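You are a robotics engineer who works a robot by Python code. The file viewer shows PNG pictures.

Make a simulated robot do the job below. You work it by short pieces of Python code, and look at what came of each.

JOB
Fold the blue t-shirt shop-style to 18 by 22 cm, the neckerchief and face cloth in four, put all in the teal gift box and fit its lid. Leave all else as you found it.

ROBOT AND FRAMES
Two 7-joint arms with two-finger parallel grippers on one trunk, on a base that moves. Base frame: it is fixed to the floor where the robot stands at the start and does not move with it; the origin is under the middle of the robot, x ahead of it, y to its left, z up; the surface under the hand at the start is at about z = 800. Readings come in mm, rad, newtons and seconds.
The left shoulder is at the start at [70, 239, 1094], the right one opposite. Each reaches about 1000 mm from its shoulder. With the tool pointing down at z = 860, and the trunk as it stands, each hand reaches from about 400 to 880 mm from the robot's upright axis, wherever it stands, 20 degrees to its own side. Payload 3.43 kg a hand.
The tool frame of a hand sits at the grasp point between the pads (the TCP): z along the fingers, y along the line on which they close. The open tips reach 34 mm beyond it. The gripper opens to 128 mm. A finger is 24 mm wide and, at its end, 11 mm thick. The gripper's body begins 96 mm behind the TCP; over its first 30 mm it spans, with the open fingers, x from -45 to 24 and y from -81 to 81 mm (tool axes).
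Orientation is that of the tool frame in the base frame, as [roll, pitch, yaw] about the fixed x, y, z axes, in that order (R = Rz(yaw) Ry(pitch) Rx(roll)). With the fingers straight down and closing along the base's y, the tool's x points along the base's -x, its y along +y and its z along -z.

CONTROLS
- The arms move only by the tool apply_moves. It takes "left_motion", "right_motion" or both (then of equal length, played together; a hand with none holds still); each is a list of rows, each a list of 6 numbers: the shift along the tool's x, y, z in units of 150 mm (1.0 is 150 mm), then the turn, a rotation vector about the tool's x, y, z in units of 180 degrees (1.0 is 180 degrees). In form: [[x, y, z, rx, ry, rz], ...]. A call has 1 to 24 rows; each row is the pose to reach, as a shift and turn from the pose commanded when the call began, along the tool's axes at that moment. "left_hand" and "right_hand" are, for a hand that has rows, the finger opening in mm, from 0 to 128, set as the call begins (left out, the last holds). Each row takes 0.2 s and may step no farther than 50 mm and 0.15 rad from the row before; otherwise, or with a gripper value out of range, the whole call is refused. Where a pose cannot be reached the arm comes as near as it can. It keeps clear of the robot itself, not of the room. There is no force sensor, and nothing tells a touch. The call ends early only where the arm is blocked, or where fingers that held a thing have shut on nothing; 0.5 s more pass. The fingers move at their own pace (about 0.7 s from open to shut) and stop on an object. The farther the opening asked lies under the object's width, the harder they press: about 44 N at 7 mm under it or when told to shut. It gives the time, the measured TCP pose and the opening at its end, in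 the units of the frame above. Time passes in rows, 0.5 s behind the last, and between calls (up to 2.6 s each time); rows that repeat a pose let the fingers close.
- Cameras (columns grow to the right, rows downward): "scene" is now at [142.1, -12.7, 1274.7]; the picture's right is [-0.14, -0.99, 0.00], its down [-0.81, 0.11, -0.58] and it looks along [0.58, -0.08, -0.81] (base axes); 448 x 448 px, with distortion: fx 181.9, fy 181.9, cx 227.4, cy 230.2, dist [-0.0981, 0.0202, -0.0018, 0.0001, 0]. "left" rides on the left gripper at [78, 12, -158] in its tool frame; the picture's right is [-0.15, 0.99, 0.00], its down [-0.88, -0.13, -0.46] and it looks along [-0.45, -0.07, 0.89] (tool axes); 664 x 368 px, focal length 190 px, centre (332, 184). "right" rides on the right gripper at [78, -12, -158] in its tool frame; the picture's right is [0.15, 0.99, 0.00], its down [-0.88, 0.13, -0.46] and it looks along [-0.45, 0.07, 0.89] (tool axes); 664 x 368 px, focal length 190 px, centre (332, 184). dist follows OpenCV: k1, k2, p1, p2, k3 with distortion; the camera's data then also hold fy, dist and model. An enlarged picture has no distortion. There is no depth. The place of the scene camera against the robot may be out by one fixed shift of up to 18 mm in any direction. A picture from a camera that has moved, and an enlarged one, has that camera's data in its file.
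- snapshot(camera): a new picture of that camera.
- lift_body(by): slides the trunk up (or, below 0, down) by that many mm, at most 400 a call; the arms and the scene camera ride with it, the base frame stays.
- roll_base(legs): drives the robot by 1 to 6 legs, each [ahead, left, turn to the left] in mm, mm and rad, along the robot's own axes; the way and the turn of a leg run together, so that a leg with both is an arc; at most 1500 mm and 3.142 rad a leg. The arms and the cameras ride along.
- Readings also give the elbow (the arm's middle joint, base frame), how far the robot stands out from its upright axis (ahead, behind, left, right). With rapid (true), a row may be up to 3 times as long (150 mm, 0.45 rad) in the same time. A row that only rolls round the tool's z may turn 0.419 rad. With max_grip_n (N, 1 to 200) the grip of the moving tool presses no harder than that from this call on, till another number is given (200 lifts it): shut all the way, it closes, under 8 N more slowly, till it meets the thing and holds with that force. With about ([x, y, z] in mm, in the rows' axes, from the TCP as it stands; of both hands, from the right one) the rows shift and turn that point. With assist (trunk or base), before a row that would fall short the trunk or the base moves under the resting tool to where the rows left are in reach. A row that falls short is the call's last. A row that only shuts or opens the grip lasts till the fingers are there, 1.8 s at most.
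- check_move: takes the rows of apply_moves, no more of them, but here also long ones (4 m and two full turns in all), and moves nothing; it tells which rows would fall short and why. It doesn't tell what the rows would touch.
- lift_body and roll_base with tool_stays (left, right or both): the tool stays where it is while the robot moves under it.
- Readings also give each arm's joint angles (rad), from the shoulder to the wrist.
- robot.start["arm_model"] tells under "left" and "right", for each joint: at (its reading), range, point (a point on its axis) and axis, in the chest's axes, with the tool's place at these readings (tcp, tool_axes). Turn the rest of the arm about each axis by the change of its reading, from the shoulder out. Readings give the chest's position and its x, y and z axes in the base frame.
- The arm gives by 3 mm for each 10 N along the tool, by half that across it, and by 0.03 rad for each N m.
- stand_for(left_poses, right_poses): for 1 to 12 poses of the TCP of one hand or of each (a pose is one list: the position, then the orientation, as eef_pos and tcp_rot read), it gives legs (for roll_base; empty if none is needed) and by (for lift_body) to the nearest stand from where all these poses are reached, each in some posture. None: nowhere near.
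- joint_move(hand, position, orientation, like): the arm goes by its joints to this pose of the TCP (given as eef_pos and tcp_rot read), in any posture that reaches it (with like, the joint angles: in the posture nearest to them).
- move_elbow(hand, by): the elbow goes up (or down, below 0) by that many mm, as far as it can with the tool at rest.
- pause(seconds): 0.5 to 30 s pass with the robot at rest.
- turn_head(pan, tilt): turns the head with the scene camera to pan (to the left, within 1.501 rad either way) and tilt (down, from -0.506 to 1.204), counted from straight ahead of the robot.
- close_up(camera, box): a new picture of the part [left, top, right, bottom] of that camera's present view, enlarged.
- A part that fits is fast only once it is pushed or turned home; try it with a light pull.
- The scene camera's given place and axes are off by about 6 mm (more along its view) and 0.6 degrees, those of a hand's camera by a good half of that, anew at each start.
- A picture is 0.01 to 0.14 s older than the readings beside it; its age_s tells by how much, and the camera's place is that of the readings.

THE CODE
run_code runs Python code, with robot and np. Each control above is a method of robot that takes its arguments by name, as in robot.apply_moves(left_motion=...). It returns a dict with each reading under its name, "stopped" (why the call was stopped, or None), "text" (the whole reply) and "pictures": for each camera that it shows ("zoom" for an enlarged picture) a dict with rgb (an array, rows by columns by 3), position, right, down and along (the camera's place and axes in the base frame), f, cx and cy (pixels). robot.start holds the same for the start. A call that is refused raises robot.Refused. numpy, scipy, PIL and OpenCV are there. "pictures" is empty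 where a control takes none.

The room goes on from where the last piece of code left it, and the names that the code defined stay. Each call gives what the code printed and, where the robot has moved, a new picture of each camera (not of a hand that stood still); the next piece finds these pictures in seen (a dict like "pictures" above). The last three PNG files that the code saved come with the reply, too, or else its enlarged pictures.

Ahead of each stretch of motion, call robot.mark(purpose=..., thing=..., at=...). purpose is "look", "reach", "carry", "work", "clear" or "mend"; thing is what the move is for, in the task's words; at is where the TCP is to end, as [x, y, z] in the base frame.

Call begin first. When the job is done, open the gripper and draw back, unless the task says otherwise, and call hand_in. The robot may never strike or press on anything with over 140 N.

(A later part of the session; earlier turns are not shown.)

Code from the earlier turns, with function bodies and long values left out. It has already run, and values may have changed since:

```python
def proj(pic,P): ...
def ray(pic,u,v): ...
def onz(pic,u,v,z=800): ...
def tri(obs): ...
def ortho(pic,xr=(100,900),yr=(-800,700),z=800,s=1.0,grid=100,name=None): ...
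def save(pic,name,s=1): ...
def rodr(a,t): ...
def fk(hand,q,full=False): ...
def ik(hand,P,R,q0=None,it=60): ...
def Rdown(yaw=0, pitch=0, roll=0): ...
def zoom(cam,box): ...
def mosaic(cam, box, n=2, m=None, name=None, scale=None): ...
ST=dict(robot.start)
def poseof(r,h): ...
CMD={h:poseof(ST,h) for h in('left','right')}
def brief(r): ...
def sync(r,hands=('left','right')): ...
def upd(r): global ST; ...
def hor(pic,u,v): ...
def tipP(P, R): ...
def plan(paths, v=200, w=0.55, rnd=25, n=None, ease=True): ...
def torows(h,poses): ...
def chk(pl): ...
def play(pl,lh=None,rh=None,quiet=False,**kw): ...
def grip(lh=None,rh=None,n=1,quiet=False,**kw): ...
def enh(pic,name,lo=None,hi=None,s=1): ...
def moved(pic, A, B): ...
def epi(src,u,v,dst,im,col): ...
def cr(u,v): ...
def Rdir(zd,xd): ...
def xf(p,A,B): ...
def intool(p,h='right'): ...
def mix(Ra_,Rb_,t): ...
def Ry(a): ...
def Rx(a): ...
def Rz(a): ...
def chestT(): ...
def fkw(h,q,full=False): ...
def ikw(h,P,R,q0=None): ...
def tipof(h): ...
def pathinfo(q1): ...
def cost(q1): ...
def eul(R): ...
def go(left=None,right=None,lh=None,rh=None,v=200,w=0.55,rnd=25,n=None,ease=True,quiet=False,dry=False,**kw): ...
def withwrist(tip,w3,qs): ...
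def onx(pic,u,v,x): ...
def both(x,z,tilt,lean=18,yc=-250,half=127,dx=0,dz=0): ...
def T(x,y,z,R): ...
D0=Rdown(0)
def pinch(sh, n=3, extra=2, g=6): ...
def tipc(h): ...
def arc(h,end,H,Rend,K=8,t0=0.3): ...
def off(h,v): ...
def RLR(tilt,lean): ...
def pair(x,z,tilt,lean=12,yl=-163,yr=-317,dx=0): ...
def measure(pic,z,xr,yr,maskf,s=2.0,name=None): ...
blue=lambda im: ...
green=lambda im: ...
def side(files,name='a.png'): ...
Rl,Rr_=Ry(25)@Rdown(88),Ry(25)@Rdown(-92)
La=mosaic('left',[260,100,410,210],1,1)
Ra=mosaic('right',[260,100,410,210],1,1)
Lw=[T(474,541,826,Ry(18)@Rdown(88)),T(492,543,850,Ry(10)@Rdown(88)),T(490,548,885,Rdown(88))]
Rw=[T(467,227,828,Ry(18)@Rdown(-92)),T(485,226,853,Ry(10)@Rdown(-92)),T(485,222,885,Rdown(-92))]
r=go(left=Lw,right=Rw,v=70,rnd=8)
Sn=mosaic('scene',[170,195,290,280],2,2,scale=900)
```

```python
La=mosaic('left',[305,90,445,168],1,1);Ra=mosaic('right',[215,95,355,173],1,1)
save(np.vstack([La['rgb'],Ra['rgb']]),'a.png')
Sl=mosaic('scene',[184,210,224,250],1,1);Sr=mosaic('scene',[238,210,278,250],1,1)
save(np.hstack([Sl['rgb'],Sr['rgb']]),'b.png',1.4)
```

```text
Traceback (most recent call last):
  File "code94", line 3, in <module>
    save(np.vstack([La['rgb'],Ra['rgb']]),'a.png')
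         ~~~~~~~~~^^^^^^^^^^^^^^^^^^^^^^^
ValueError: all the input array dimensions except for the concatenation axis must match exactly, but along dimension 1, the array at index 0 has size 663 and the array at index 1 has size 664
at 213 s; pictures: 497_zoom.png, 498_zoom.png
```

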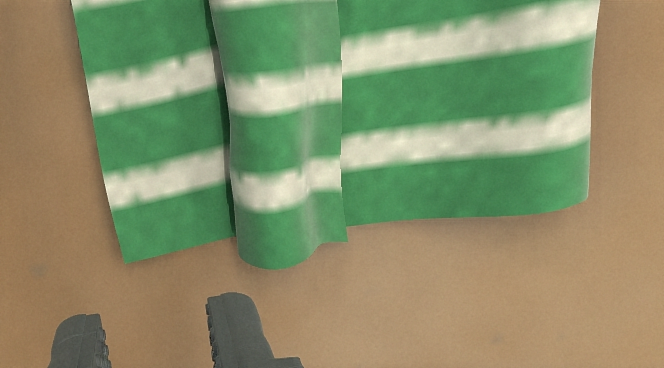

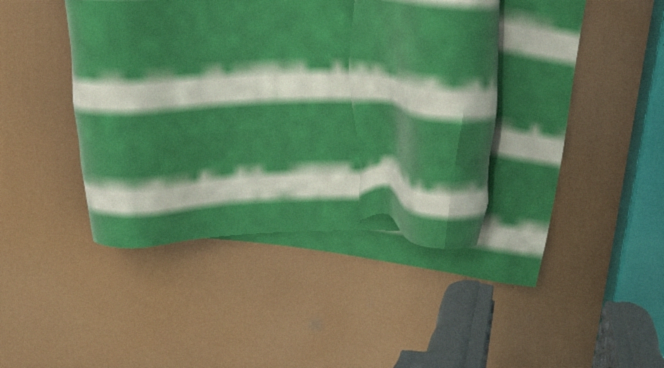

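```python
for nm,obs in [('tailL',[(La,347,241),(Sn,120,236)]),('botFL',[(La,124,264),(Sn,134,168)]),('rollL',[(La,270,270),(Sn,119,200)]),('foldL',[(La,588,200),(Sn,110,300)]),('tailR',[(Ra,360,228),(Sn,493,234)]),('botFR',[(Ra,538,287),(Sn,499,184)]),('rollR',[(Ra,455,250),(Sn,487,197)]),('foldR',[(Ra,93,240),(Sn,515,312)])]:
    p,e=tri(obs);print(nm,p,e)
print(onz(La,124,264,802),onz(Ra,538,287,802),onz(La,347,241,810),onz(Ra,360,228,810))
print('lid near edge',onz(seen['right'],356,120,828),onz(seen['right'],374,5,828))
```

```text
tailL [423.77 552.63 809.25] [0.3, 0.3]
botFL [496.77 547.13 812.86] [0.6, 0.6]
rollL [451.24 553.34 825.82] [0.4, 0.4]
foldL [352.54 549.89 820.63] [0.1, 0.1]
tailR [428.42 220.31 812.39] [1.2, 1.2]
botFR [487.7  206.65 807.16] [0.2, 0.2]
rollR [460.11 222.75 825.34] [1.0, 1.0]
foldR [346.39 210.31 820.1 ] [0.2, 0.2]
[497.59 549.58 802.  ] [487.92 204.63 802.  ] [423.91 552.74 810.  ] [427.96 220.82 810.  ]
lid near edge [511.27 265.96 828.  ] [510.5  375.74 828.  ]
at 213 s; pictures: none, as the robot has not moved
```

```python
sync(ST)
Rl,Rr_=Rdown(90),Rdown(-90)
robot.mark(purpose='mend',thing='neckerchief',at=[422,382,842])
r=go(left=[T(452,539,842,Rl),T(449,538,806,Rl)],right=[T(458,234,842,Rr_),T(455,236,806,Rr_)],lh=40,rh=40,v=70,rnd=8,quiet=True)
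r=grip(lh=0,rh=0,max_grip_n=10)
if min(r['left_gripper_width'],r['right_gripper_width'])>2:
    r=go(left=[T(438,537,813,Rl),T(428,536,808,Rl)],right=[T(437,230,813,Rr_),T(419,226,808,Rr_)],v=45,rnd=4)
    Sn=mosaic('scene',[170,195,290,280],2,2,scale=900)
    ortho(Sn,xr=(280,560),yr=(170,620),z=806,s=2,grid=20,name='a.png');
```

```text
t=218.5 stop=None base=[-147.7, 379.4, 0.014] chest=[-141.3, 378.5, 1308.0]
 left: [450.2 538.  840.1] w=2.2 err=[1.2 0.  0.1] [ 0.  0. -0.] elbow=[308.0, 793.0, 1254.0] q=[1.473, 0.468, -2.068, 1.613, -1.698, 1.035, -0.386]
 right: [454.8 236.6 840.3] w=2.2 err=[-0.2  0.6  0.3] [ 0. -0.  0.] elbow=[322.0, -20.0, 1260.0] q=[1.491, 0.463, -2.098, 1.62, -1.695, 1.011, -0.344]
t=220.1 stop=None base=[-147.7, 379.4, 0.014] chest=[-141.4, 378.4, 1308.0]
 left: [428.8 535.2 842.1] w=2.2 err=[ 0.8 -0.8  0.1] [-0.  0. -0.] elbow=[305.0, 799.0, 1256.0] q=[1.477, 0.485, -2.075, 1.691, -1.738, 1.038, -0.316]
 right: [419.5 226.8 842.4] w=2.2 err=[0.5 0.8 0.4] [0. 0. 0.] elbow=[314.0, -40.0, 1264.0] q=[1.499, 0.513, -2.114, 1.747, -1.759, 1.012, -0.255]
at 220 s; pictures: scene, right, left, a.png
```

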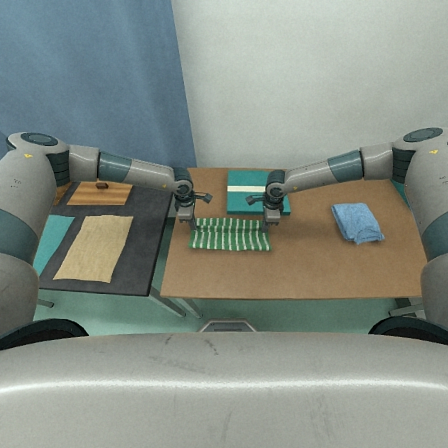

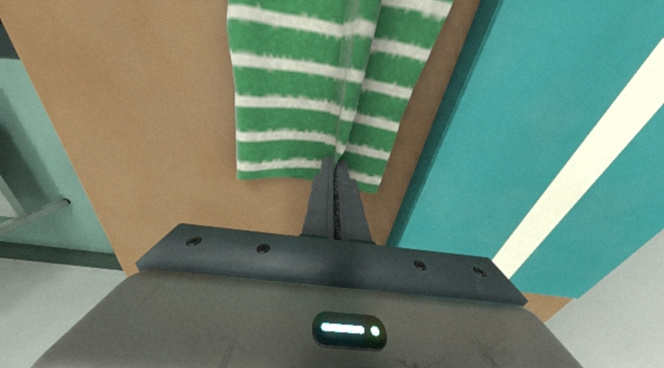

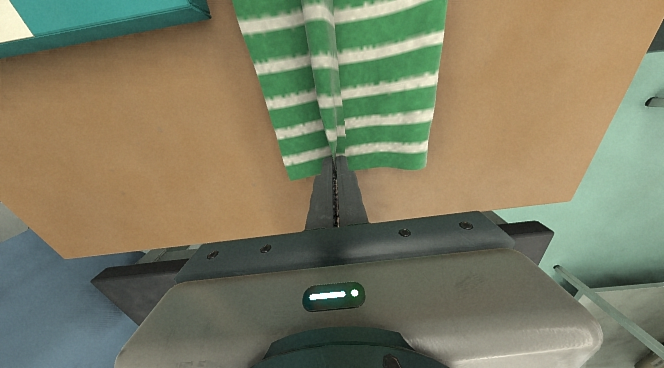

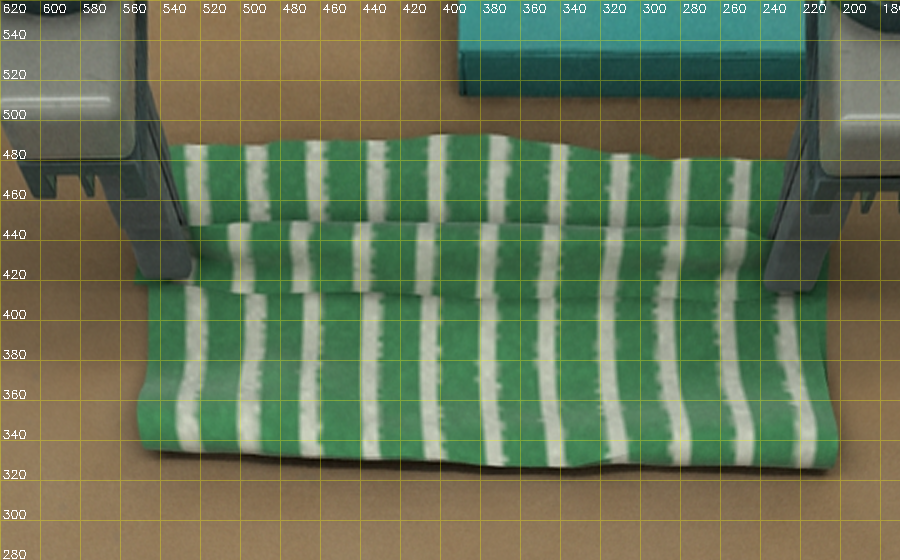

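```python
robot.mark(purpose='mend',thing='neckerchief',at=[441,380,838])
r=grip(lh=24,rh=24,quiet=True,max_grip_n=200)
Rl,Rr_=Ry(-3.5)@Rdown(90),Ry(-3.5)@Rdown(-90)
r=go(left=[T(428,534,838,Rdown(90)),T(402,505,842,Rl)],right=[T(419,228,838,Rdown(-90)),T(400,258,842,Rr_)],v=80,rnd=8,quiet=True)
La=mosaic('left',[260,80,420,200],1,1);Ra=mosaic('right',[240,80,400,200],1,1)
ortho(La,xr=(320,510),yr=(440,580),z=806,s=3,grid=10,name='t1.png');ortho(Ra,xr=(320,510),yr=(190,330),z=806,s=3,grid=10,name='t2.png');side(['t1.png','t2.png'])
```

```text
at 222 s; pictures: scene, right, left, a.png
```

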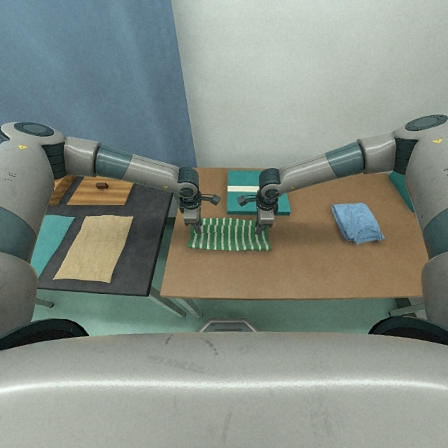

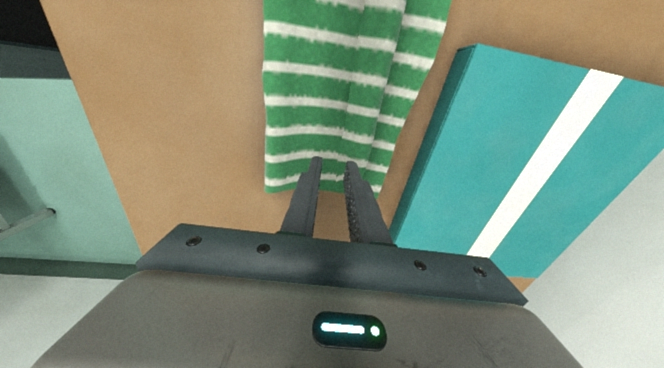

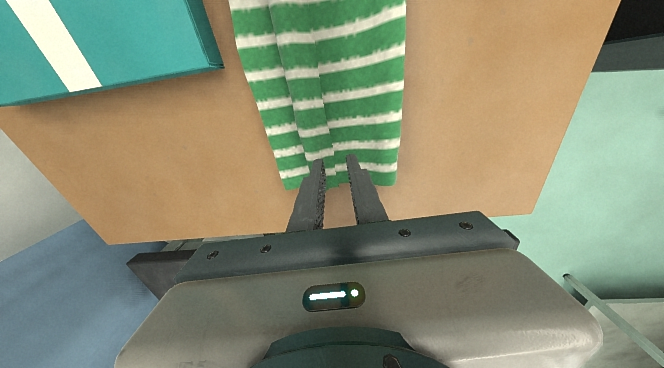

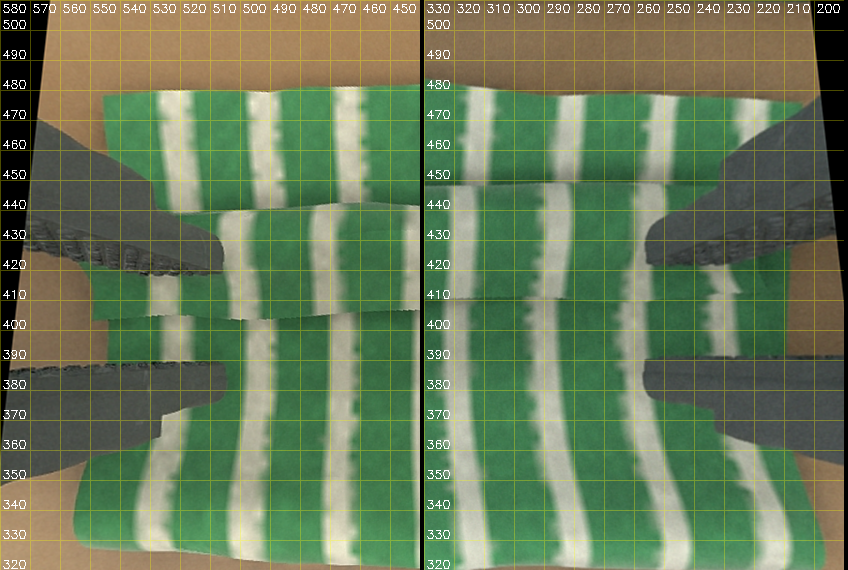

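```python
sync(ST)
r=go(left=[T(395,501,825,Rl),T(394,500,802.3,Rl)],right=[T(395,261,825,Rr_),T(394,262,802.3,Rr_)],lh=0,rh=0,v=50,rnd=4)
d=np.array([44,0,2.7])
pl={h:[(CMD[h][0]+d*f,CMD[h][1]) for f in(0.4,0.8,1)] for h in('left','right')}
r=play(pl,lh=88,rh=88)
Sn=mosaic('scene',[170,195,290,280],2,2,scale=900);save(Sn,'b.png',1.4)
```

```text
t=224.1 stop=None base=[-147.7, 379.4, 0.014] chest=[-141.5, 378.4, 1309.3]
 left: [391.5 500.  836.7] w=0.0 err=[-0.4  0.   0.5] [-0. -0. -0.] elbow=[311.0, 784.0, 1249.0] q=[1.459, 0.445, -2.094, 1.831, -1.923, 1.047, -0.063]
 right: [391.7 262.1 836.8] w=0.0 err=[-0.2  0.1  0.6] [-0.   -0.   -0.01] elbow=[322.0, -18.0, 1257.0] q=[1.482, 0.456, -2.129, 1.848, -1.927, 1.028, -0.016]
t=225.2 stop=None base=[-147.7, 379.4, 0.014] chest=[-141.4, 378.4, 1309.3]
 left: [435.1 499.9 839.1] w=88.1 err=[-0.8 -0.1  0.2] [-0.  0.  0.] elbow=[316.0, 773.0, 1250.0] q=[1.461, 0.419, -2.066, 1.688, -1.826, 1.037, -0.204]
 right: [435.5 262.2 839.7] w=87.7 err=[-0.4  0.2  0.8] [-0.01  0.   -0.01] elbow=[326.0, -8.0, 1258.0] q=[1.484, 0.433, -2.101, 1.709, -1.826, 1.018, -0.164]
at 225 s; pictures: scene, right, left, b.png
```

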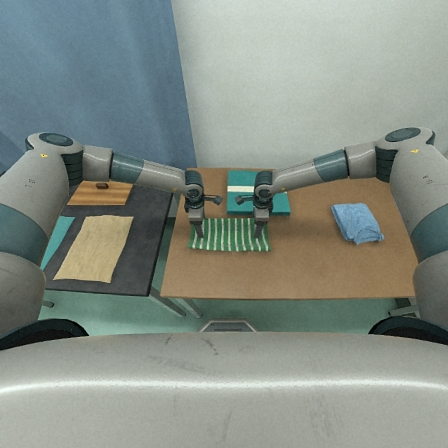

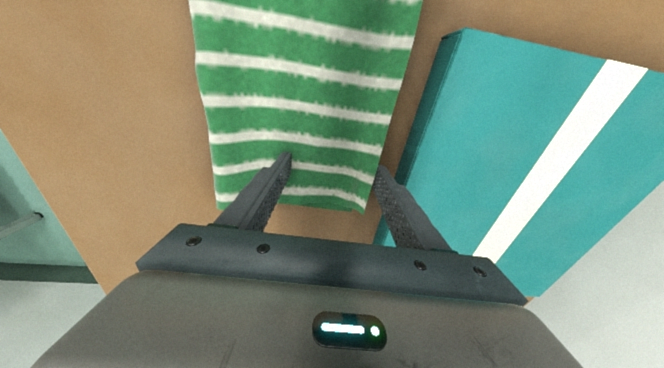

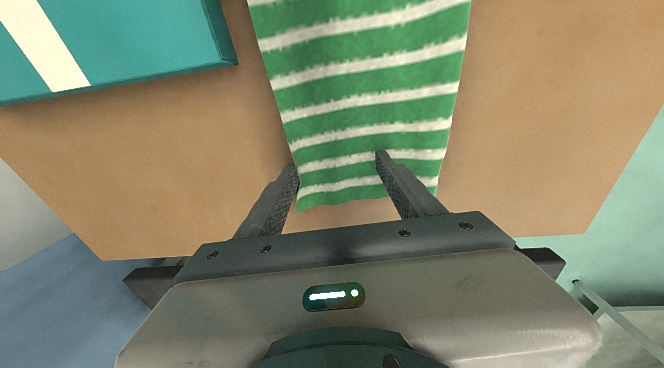

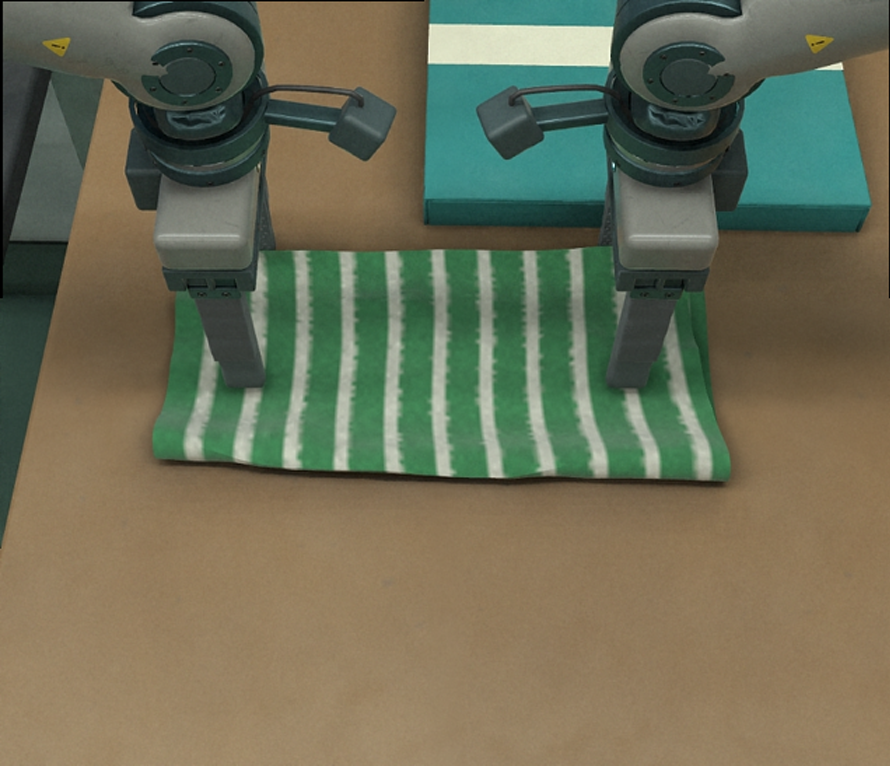

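```python
robot.mark(purpose='reach',thing='neckerchief',at=[405,378,895])
RF=Ry(6)@Rdown(180);RN=Ry(-6)@Rdown(0)
Lw=[T(440,502,845,CMD['left'][1]),T(470,480,870,Rdown(135)),T(462,379,865,RF)]
Rw=[T(436,260,845,CMD['right'][1]),T(365,275,870,Rdown(-45)),T(345,379,865,RN)]
r=go(left=Lw,right=Rw,lh=None,v=130,rnd=20)
La=mosaic('left',[150,40,520,220],2,1,scale=450);Ra=mosaic('right',[150,40,520,220],2,1,scale=450)
ortho(La,xr=(300,520),yr=(180,580),z=803,s=1.6,grid=20,name='t1.png');ortho(Ra,xr=(300,520),yr=(180,580),z=803,s=1.6,grid=20,name='t2.png');side(['t1.png','t2.png'])
```

```text
t=229.6 stop=None base=[-147.7, 379.4, 0.014] chest=[-141.3, 378.4, 1307.6]
 left: [465.4 379.  899.4] w=87.7 err=[-0.2  0.   0.6] [-0. -0.  0.] elbow=[343.0, 664.0, 1256.0] q=[1.473, 0.161, -1.899, 1.368, -1.503, 1.248, 1.182]
 right: [341.1 379.6 898.7] w=87.7 err=[-0.3  0.6 -0.1] [-0. -0. -0.] elbow=[354.0, 100.0, 1321.0] q=[1.644, 0.169, -2.168, 1.965, -1.864, 1.038, -1.236]
at 230 s; pictures: scene, right, left, a.png
```

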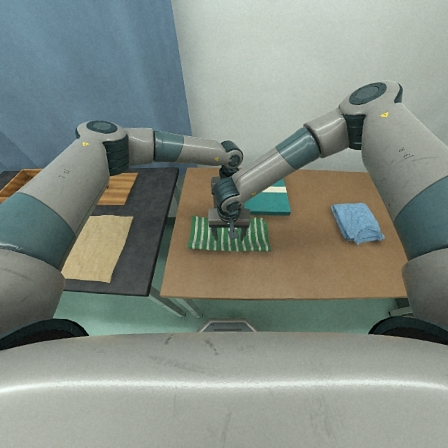

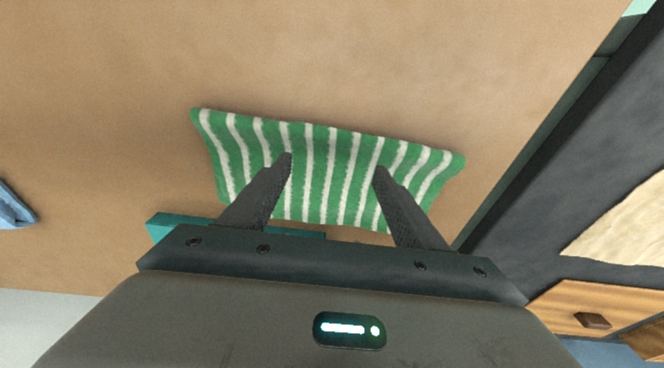

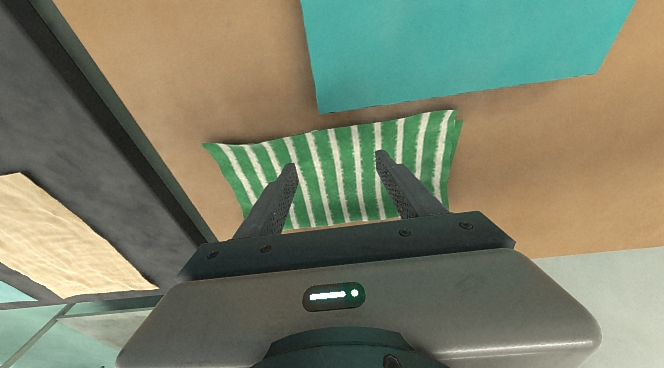

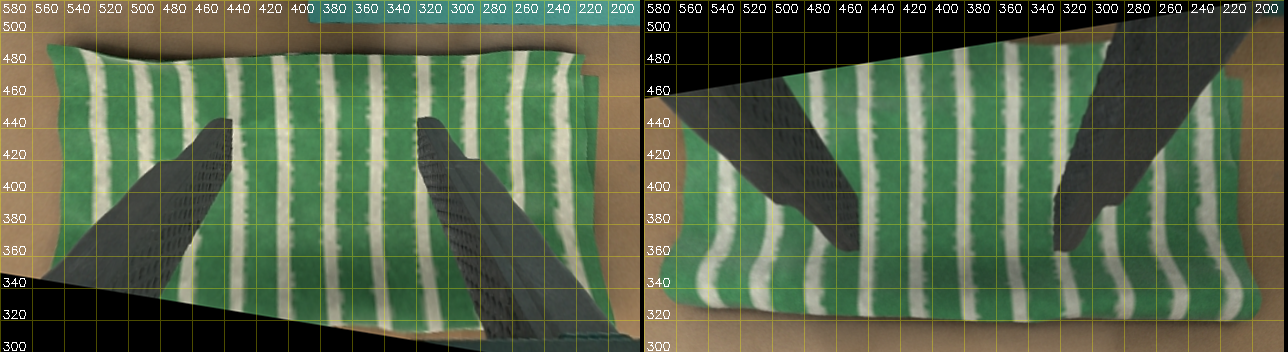

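```python
sync(ST)
r=go(left=[T(459,378.5,802,RF)],right=[T(346,379.5,802,RN)],lh=64,rh=64,v=60)
robot.mark(purpose='work',thing='neckerchief',at=[403,379,1050])
r=grip(lh=0,rh=0,n=5,max_grip_n=12)
La=mosaic('left',[260,100,410,210],1,1);Ra=mosaic('right',[260,100,410,210],1,1)
save(np.hstack([La['rgb'][:,60:600],Ra['rgb'][:,60:600]]),'a.png')
```

```text
t=231.4 stop=None base=[-147.7, 379.4, 0.014] chest=[-141.8, 378.4, 1308.8]
 left: [462.2 378.7 837.2] w=63.6 err=[-0.4  0.2  1.4] [-0. -0.  0.] elbow=[338.0, 650.0, 1219.0] q=[1.386, 0.127, -1.948, 1.281, -1.543, 1.173, 1.15]
 right: [342.9 379.4 836.5] w=63.6 err=[ 0.5 -0.1  0.7] [-0.  0. -0.] elbow=[353.0, 108.0, 1271.0] q=[1.527, 0.15, -2.215, 1.868, -1.962, 1.002, -1.241]
t=236.4 stop=None base=[-147.7, 379.4, 0.014] chest=[-141.8, 378.5, 1308.7]
 left: [462.  378.2 837.2] w=12.2 err=[-0.6 -0.3  1.4] [ 0. -0.  0.] elbow=[338.0, 649.0, 1218.0] q=[1.386, 0.126, -1.948, 1.279, -1.543, 1.176, 1.15]
 right: [342.9 379.6 836.8] w=11.1 err=[0.5 0.1 1. ] [-0.  0.  0.] elbow=[353.0, 108.0, 1271.0] q=[1.527, 0.152, -2.213, 1.866, -1.958, 1.0, -1.246]
at 236 s; pictures: scene, right, left, a.png
```

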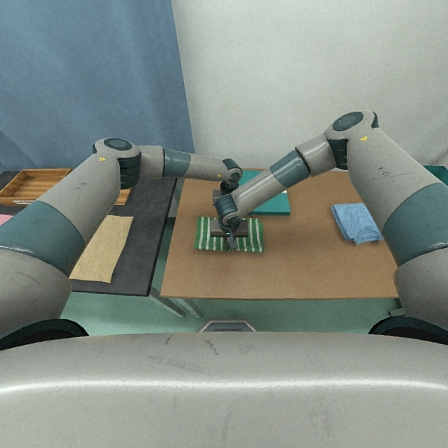

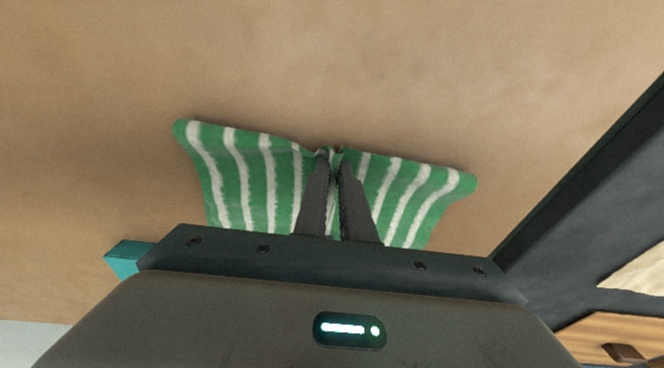

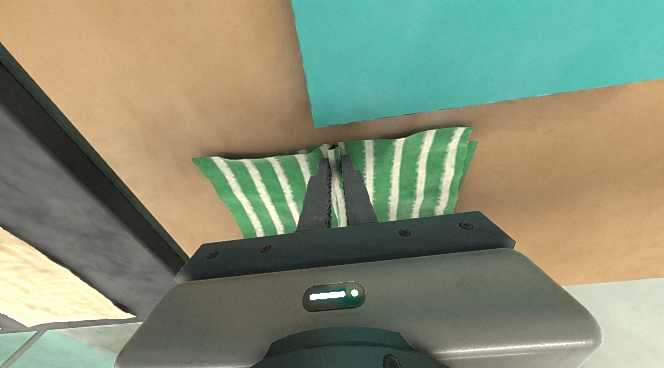

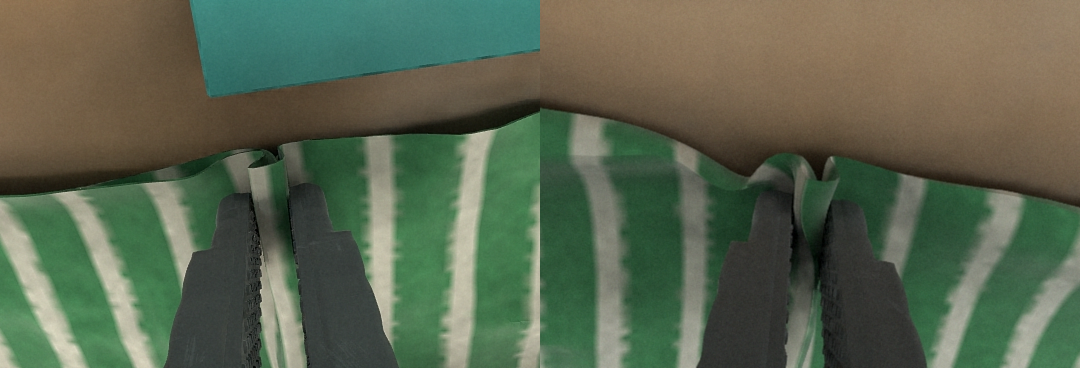

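```python
r=go(left=[T(459,378.5,1015,RF)],right=[T(346,379.5,1015,RN)],v=110,max_grip_n=20)
Sn=mosaic('scene',[195,190,265,280],1,2,scale=1100);save(Sn,'b.png')
La=mosaic('left',[260,80,410,210],1,1);Ra=mosaic('right',[260,80,410,210],1,1)
save(np.hstack([La['rgb'][:360,60:600],Ra['rgb'][:360,60:600]]),'a.png')
```

```text
t=239.4 stop=None base=[-147.7, 379.4, 0.014] chest=[-141.2, 378.5, 1310.2]
 left: [ 462.5  378.5 1048.6] w=11.5 err=[-0.1  0.  -0.2] [ 0. -0.  0.] elbow=[342.0, 680.0, 1350.0] q=[1.682, 0.202, -1.808, 1.482, -1.346, 1.401, 1.222]
 right: [ 342.9  379.4 1049. ] w=2.6 err=[ 0.5 -0.1  0.2] [-0. -0. -0.] elbow=[334.0, 73.0, 1429.0] q=[1.885, 0.239, -2.002, 2.066, -1.571, 1.145, -1.342]
at 240 s; pictures: scene, right, left, b.png, a.png
```

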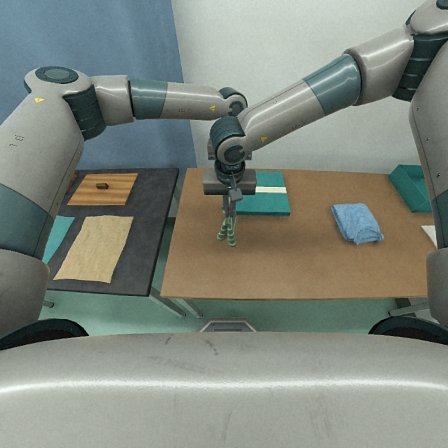

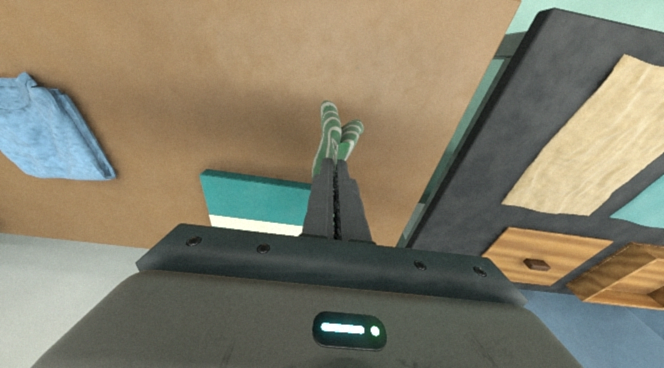

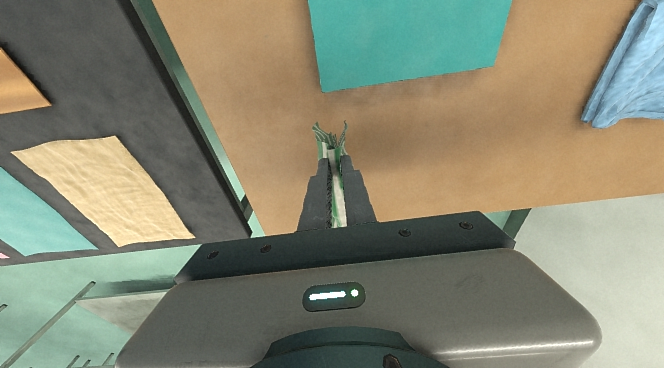

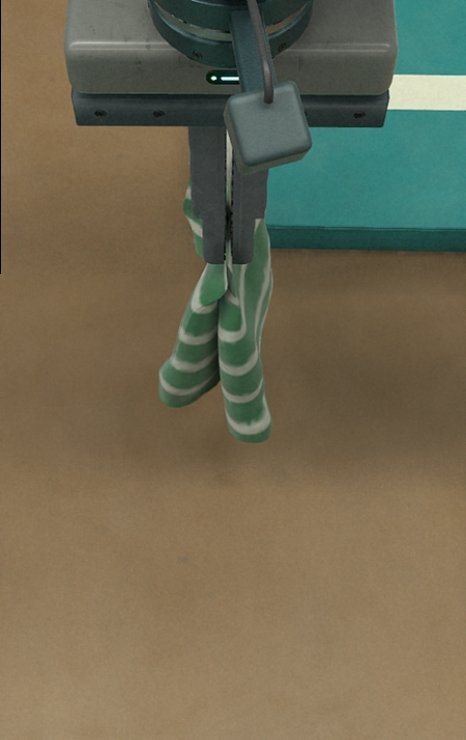

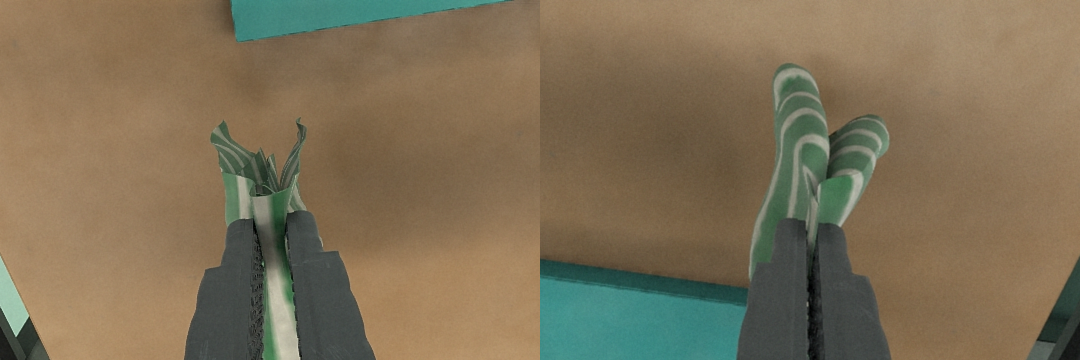

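```python
def driveto(x,y,th,**kw):
    bx,by,bt=ST['robot x, y, heading'];d=np.array([x-bx,y-by]);dt=th-bt
    m=bt+dt/2;k=1 if abs(dt)<1e-4 else (dt/2)/np.sin(dt/2)
    leg=[float(k*(d[0]*np.cos(m)+d[1]*np.sin(m))),float(k*(-d[0]*np.sin(m)+d[1]*np.cos(m))),float(dt)]
    r=robot.roll_base(legs=[leg],**kw);upd(r);sync(r);brief(r)
    if r['stopped']:print(r['text'])
    return r
robot.mark(purpose='carry',thing='neckerchief',at=[555,-390,850])
r=driveto(-70,-365,0.0)
Sn=mosaic('scene',[150,165,400,335],2,2,scale=500)
ortho(Sn,xr=(100,860),yr=(-1000,-100),z=803,s=1.1,grid=50,name='a.png');
```

```text
t=244.3 stop=None base=[-64.5, -370.5, 0.002] chest=[-61.7, -371.9, 1310.2]
 left: [ 542.  -381.3 1048.7] w=11.5 err=[0. 0. 0.] [0. 0. 0.] elbow=[426.0, -77.0, 1350.0] q=[1.682, 0.202, -1.808, 1.482, -1.346, 1.401, 1.222]
 right: [ 422.4 -378.2 1048.9] w=2.6 err=[0. 0. 0.] [0. 0. 0.] elbow=[409.0, -684.0, 1429.0] q=[1.885, 0.239, -2.002, 2.066, -1.571, 1.145, -1.342]
at 245 s; pictures: scene, right, left, a.png
```

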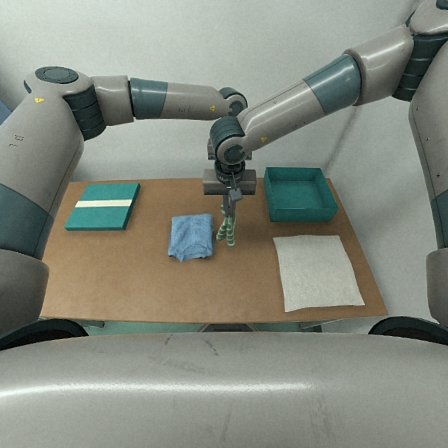

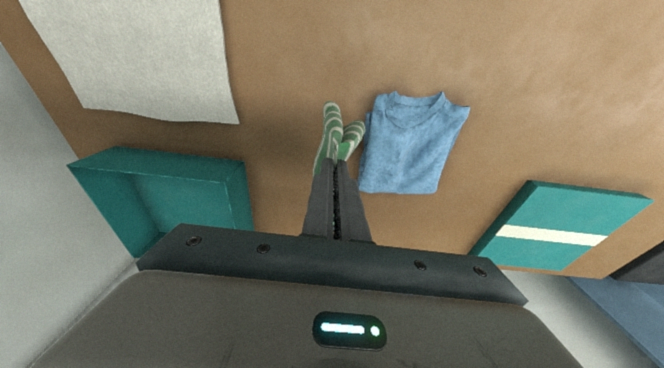

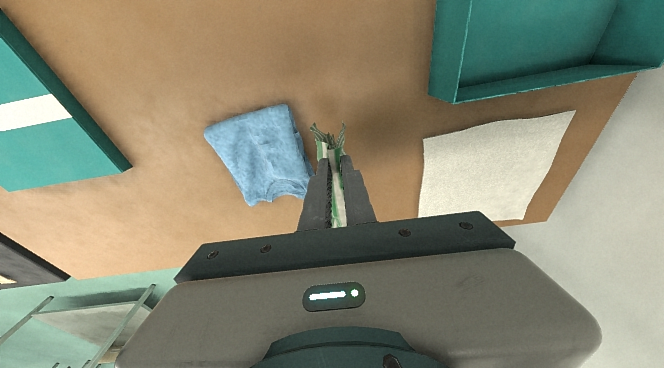

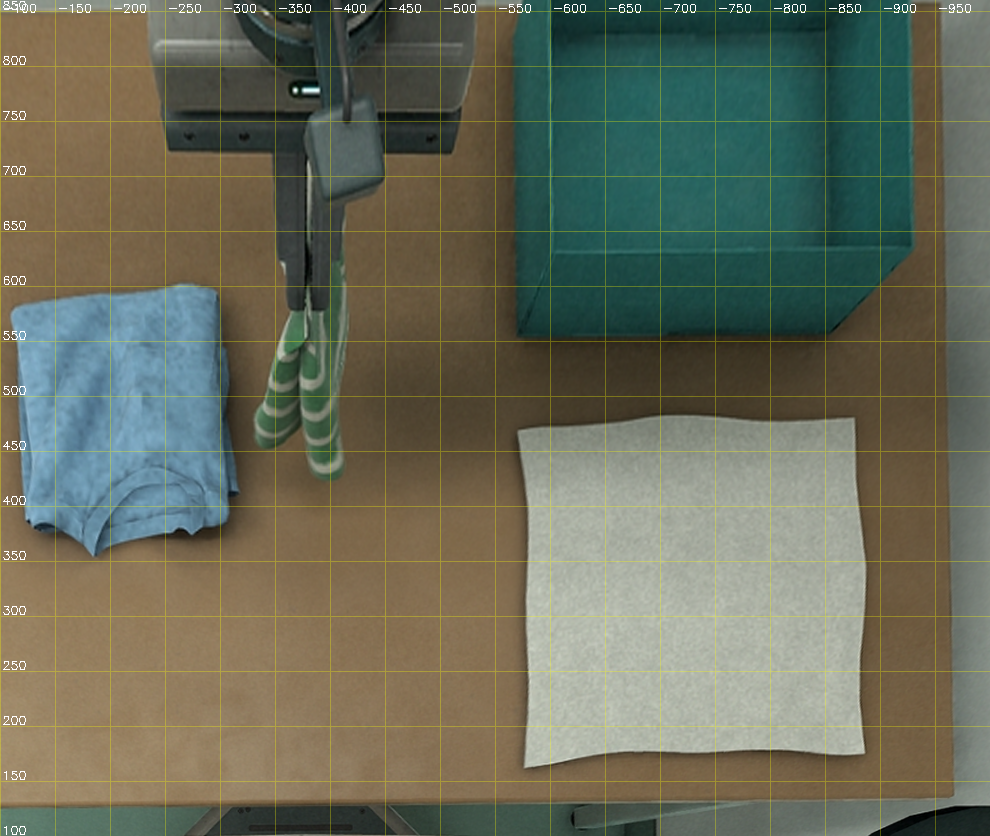

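```python
def nf(y,z,tilt,xf_=628,xn=515):return T(xf_,y,z,Rx(tilt)@RF),T(xn,y,z,Rx(tilt)@RN)
w0=nf(-515,968,-25)
ws=[nf(-500,945,-28),nf(-468,915,-32),nf(-392,842,-38),nf(-366,818,-40)]
pl=go(left=[w0[0]]+[w_[0] for w_ in ws],right=[w0[1]]+[w_[1] for w_ in ws],v=100,rnd=12,dry=True)
r=go(left=[w0[0]]+[w_[0] for w_ in ws],right=[w0[1]]+[w_[1] for w_ in ws],v=100,rnd=12)
Sn=mosaic('scene',[200,185,280,260],2,2,scale=1300);save(Sn,'b.png')
La=mosaic('left',[260,80,460,220],1,1);Ra=mosaic('right',[210,80,410,220],1,1)
save(np.hstack([La['rgb'][:360,60:600],Ra['rgb'][:360,60:600]]),'a.png')
```

```text
21 rows every row is in reach
t=250.5 stop=None base=[-64.5, -370.5, 0.002] chest=[-61.6, -369.7, 1310.7]
 left: [ 632.  -342.6  844.2] w=11.5 err=[0.4 1.7 0.3] [ 0. -0. -0.] elbow=[379.0, -24.0, 1134.0] q=[1.126, 0.328, -1.484, 0.953, -1.166, 1.033, 0.309]
 right: [ 511.6 -342.7  844. ] w=2.6 err=[0.2 1.6 0.1] [-0.  0. -0.] elbow=[392.0, -470.0, 1199.0] q=[1.335, -0.271, -2.133, 1.045, -1.765, 1.696, -1.756]
at 251 s; pictures: scene, right, left, b.png, a.png
```

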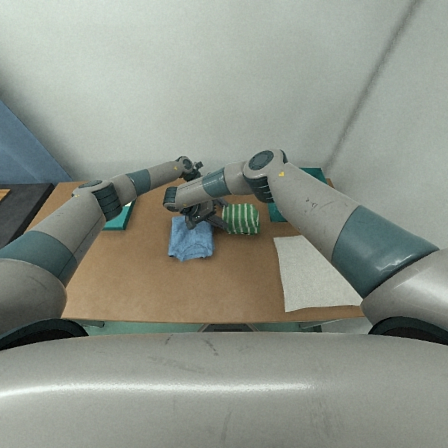

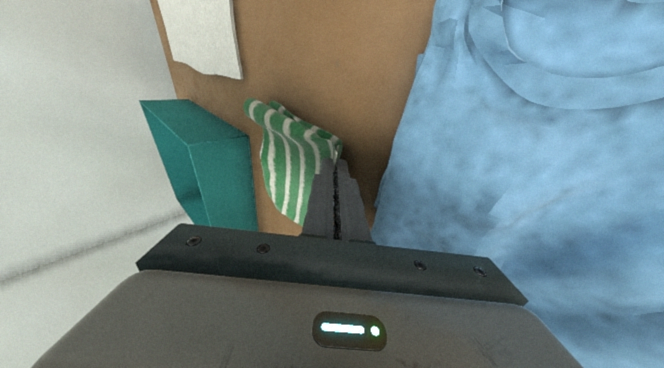

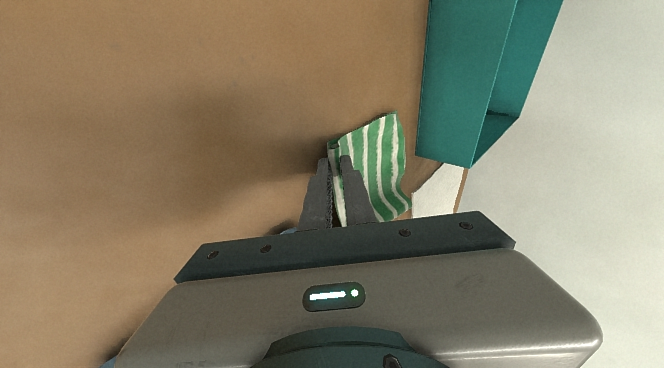

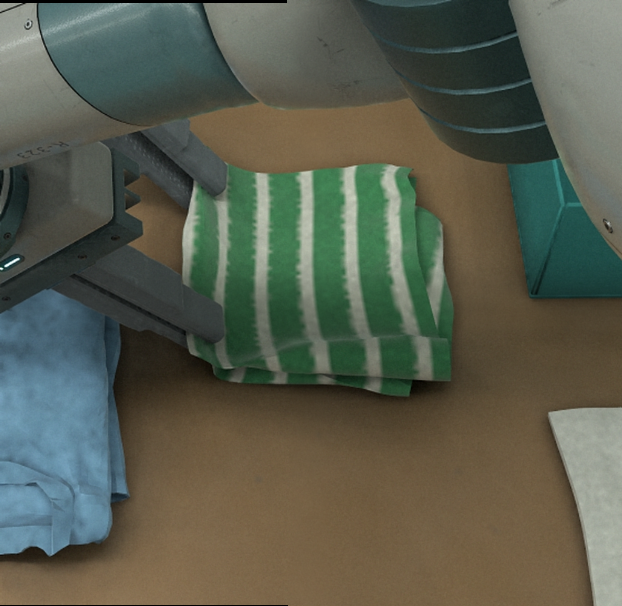

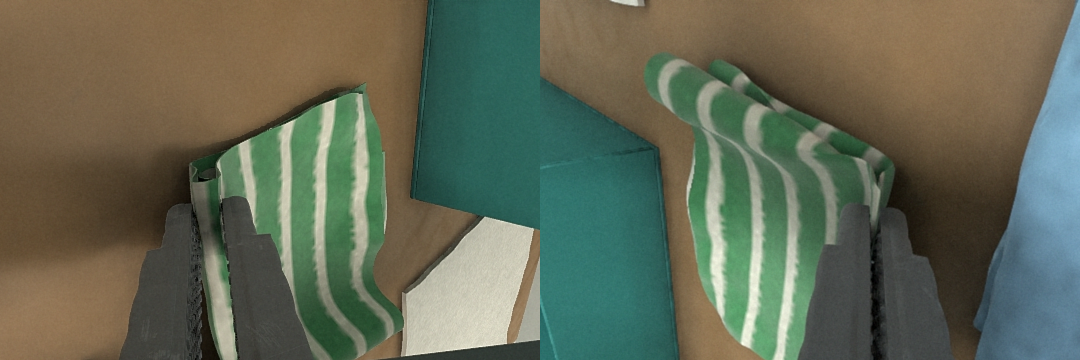

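```python
robot.mark(purpose='clear',thing='neckerchief',at=[400,-560,900])
r=play({'left':[off('left',[0,3,0]),off('left',[0,6,-1])],'right':[off('right',[0,-5,0]),off('right',[0,-9,-1])]},lh=28,rh=24,quiet=True,max_grip_n=200)
Lw=[off('left',[0,-2,-45]),T(620,-300,900,Rx(-15)@Rdown(165)),T(520,-260,920,Rdown(120))]
Rw=[off('right',[0,2,-45]),T(440,-390,900,Rx(-15)@D0),T(350,-590,880,D0)]
r=go(left=Lw,right=Rw,v=170,rnd=25)
Sn=mosaic('scene',[200,185,280,260],2,2,scale=1300);save(Sn,'b.png')
La=mosaic('left',[130,0,430,200],2,1,scale=600);Ra=mosaic('right',[370,130,560,260],1,1)
save(La,'a.png');save(Ra,'c.png')
```

```text
t=257.1 stop=None base=[-64.5, -370.5, 0.002] chest=[-62.5, -371.9, 1309.9]
 left: [ 519.5 -258.9  953.7] w=28.5 err=[-0.5  1.1 -0.3] [-0.  0.  0.] elbow=[394.0, 43.0, 1290.0] q=[1.541, 0.492, -1.852, 1.765, -1.658, 1.283, 0.244]
 right: [ 350.3 -589.7  913.7] w=23.7 err=[ 0.3  0.3 -0.3] [-0. -0.  0.] elbow=[311.0, -906.0, 1265.0] q=[1.466, 0.827, -1.981, 2.307, -1.969, 1.269, -1.587]
at 257 s; pictures: scene, right, left, b.png, a.png, c.png
```

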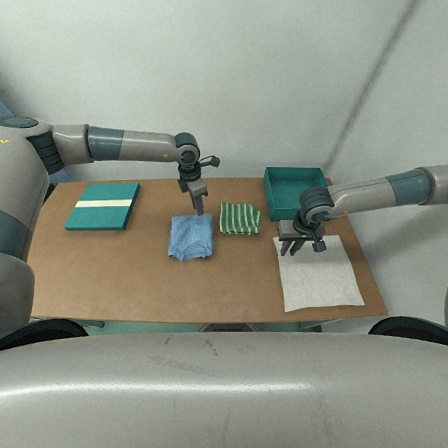

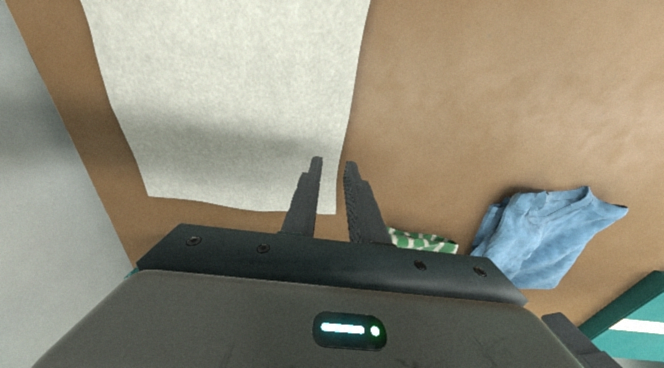

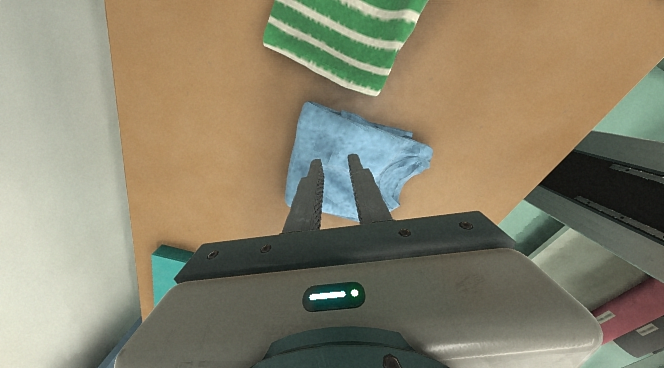

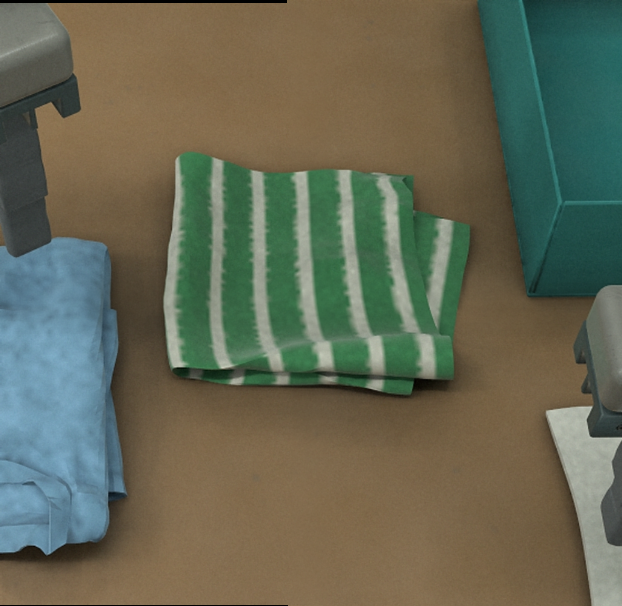

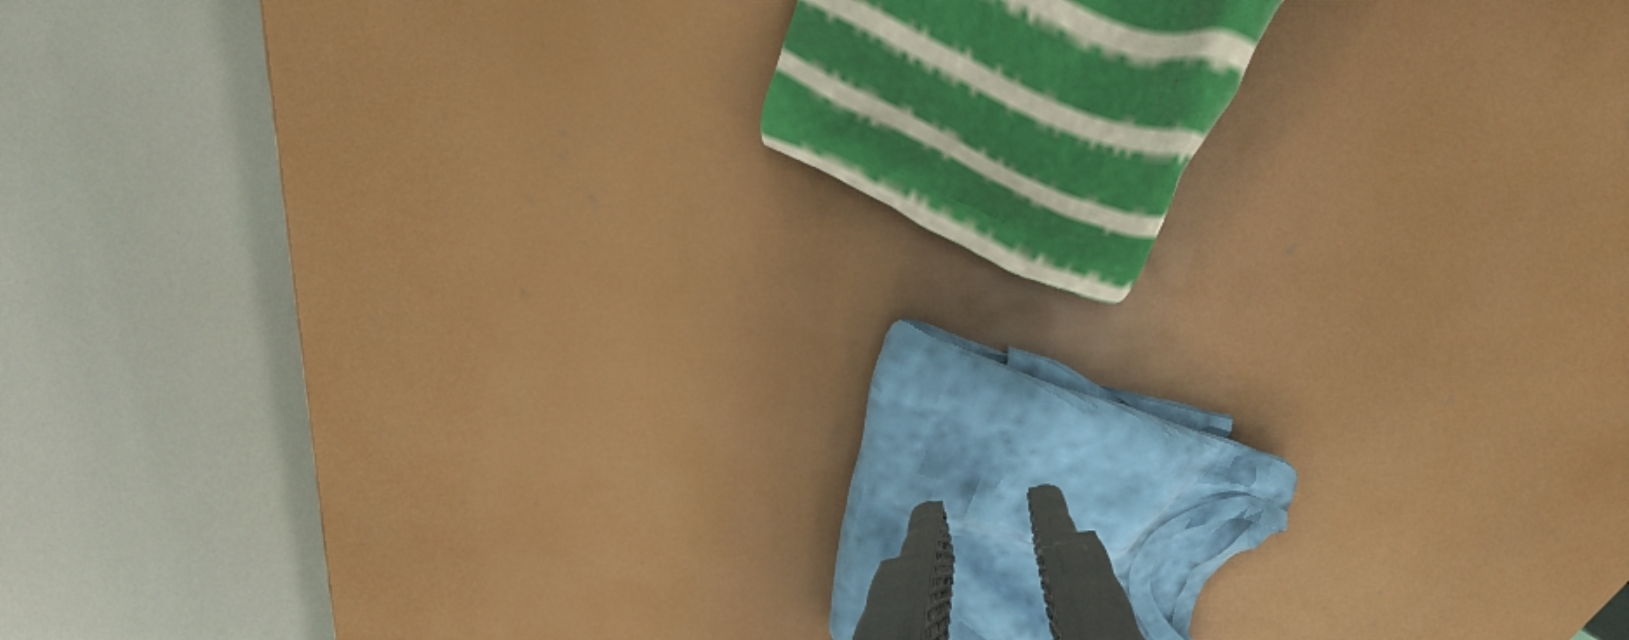

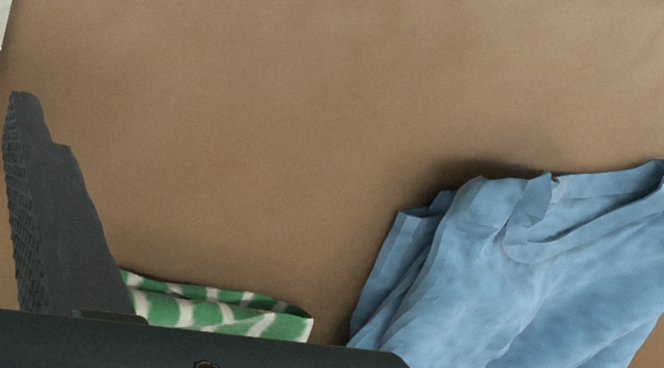

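```python
Sb=mosaic('scene',[216,198,268,240],1,1);save(Sb,'b.png',2.0)
ortho(Sn,xr=(460,700),yr=(-570,-300),z=808,s=3,grid=20,name='a.png');
```

```text
at 257 s; pictures: b.png, a.png
```

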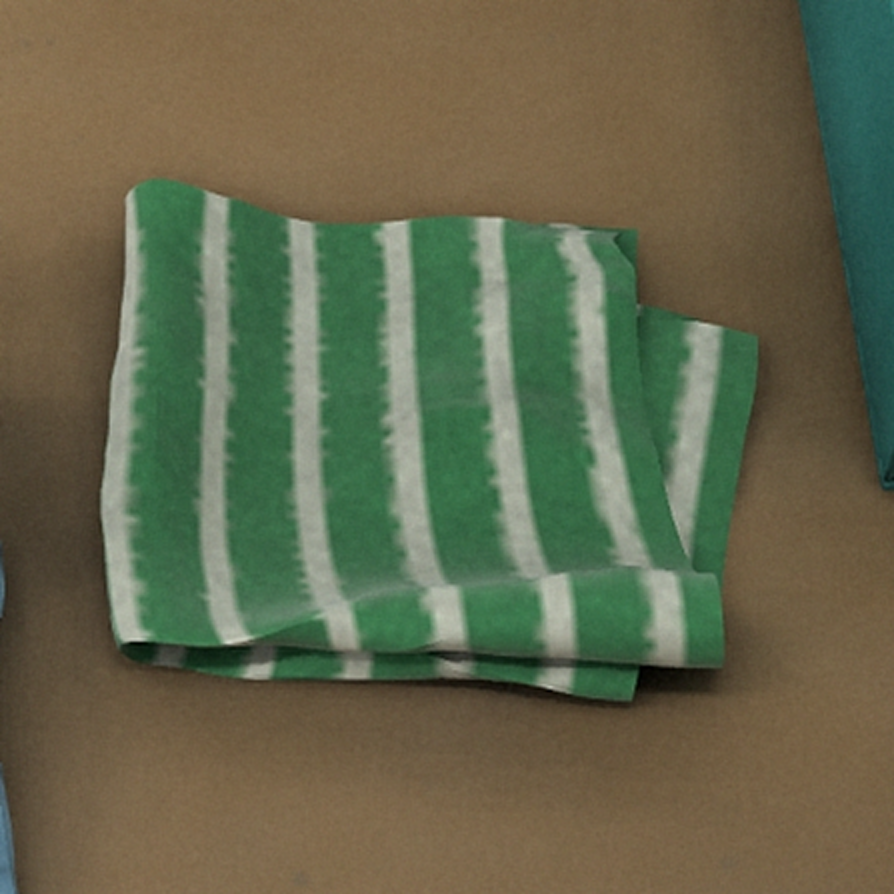

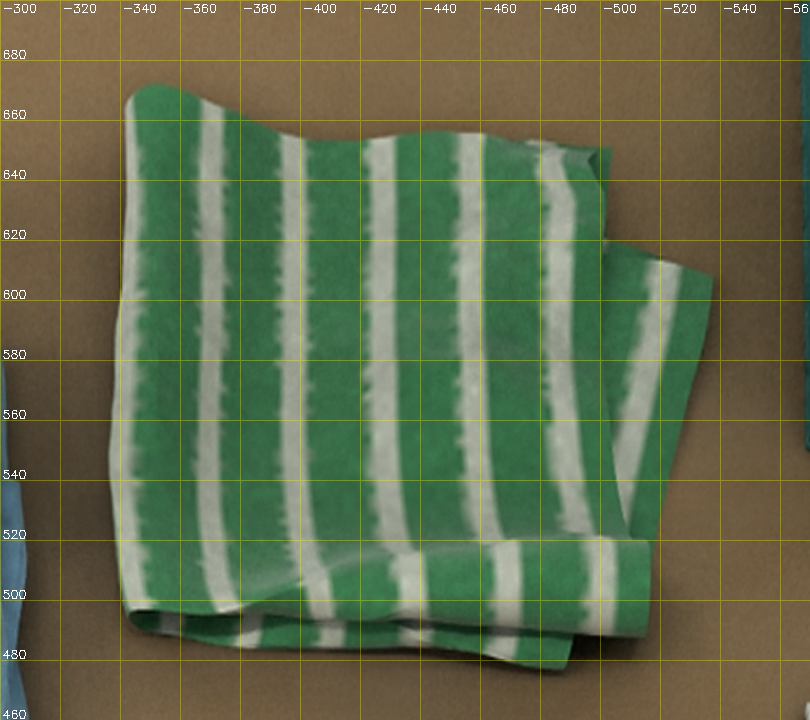

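```python
sync(ST)
Rl=Rdown(90)@Ry(12);Rr_=Rdown(-90)@Ry(16)
robot.mark(purpose='mend',thing='neckerchief',at=[595,-525,870])
Lw=[T(545,-320,900,mix(CMD['left'][1],Rl,0.6)),T(565,-352,850,Rl)]
Rw=[T(480,-500,900,mix(CMD['right'][1],Rr_,0.6)),T(592,-515,845,Rr_)]
r=go(left=Lw,right=Rw,lh=100,rh=0,v=150,rnd=25)
La=mosaic('left',[200,0,460,210],2,2,scale=550);Ra=mosaic('right',[200,0,460,210],2,2,scale=550)
ortho(La,xr=(460,700),yr=(-570,-300),z=810,s=2.2,grid=20,name='t1.png');ortho(Ra,xr=(460,700),yr=(-590,-320),z=803,s=2.2,grid=20,name='t2.png');side(['t1.png','t2.png'])
```

```text
t=260.9 stop=None base=[-64.5, -370.5, 0.002] chest=[-61.6, -371.9, 1309.9]
 left: [ 565.2 -345.4  883.5] w=100.3 err=[ 0.2 -0.5  0.2] [ 0.  0. -0.] elbow=[406.0, -15.0, 1224.0] q=[1.377, 0.351, -1.796, 1.478, -1.648, 1.077, -0.433]
 right: [ 591.8 -524.1  878.3] w=0.0 err=[-0.2  0.3  0.6] [ 0.01 -0.    0.  ] elbow=[363.0, -822.0, 1211.0] q=[1.314, 0.588, -1.7, 1.45, -1.56, 1.059, -0.747]
at 261 s; pictures: scene, right, left, a.png
```

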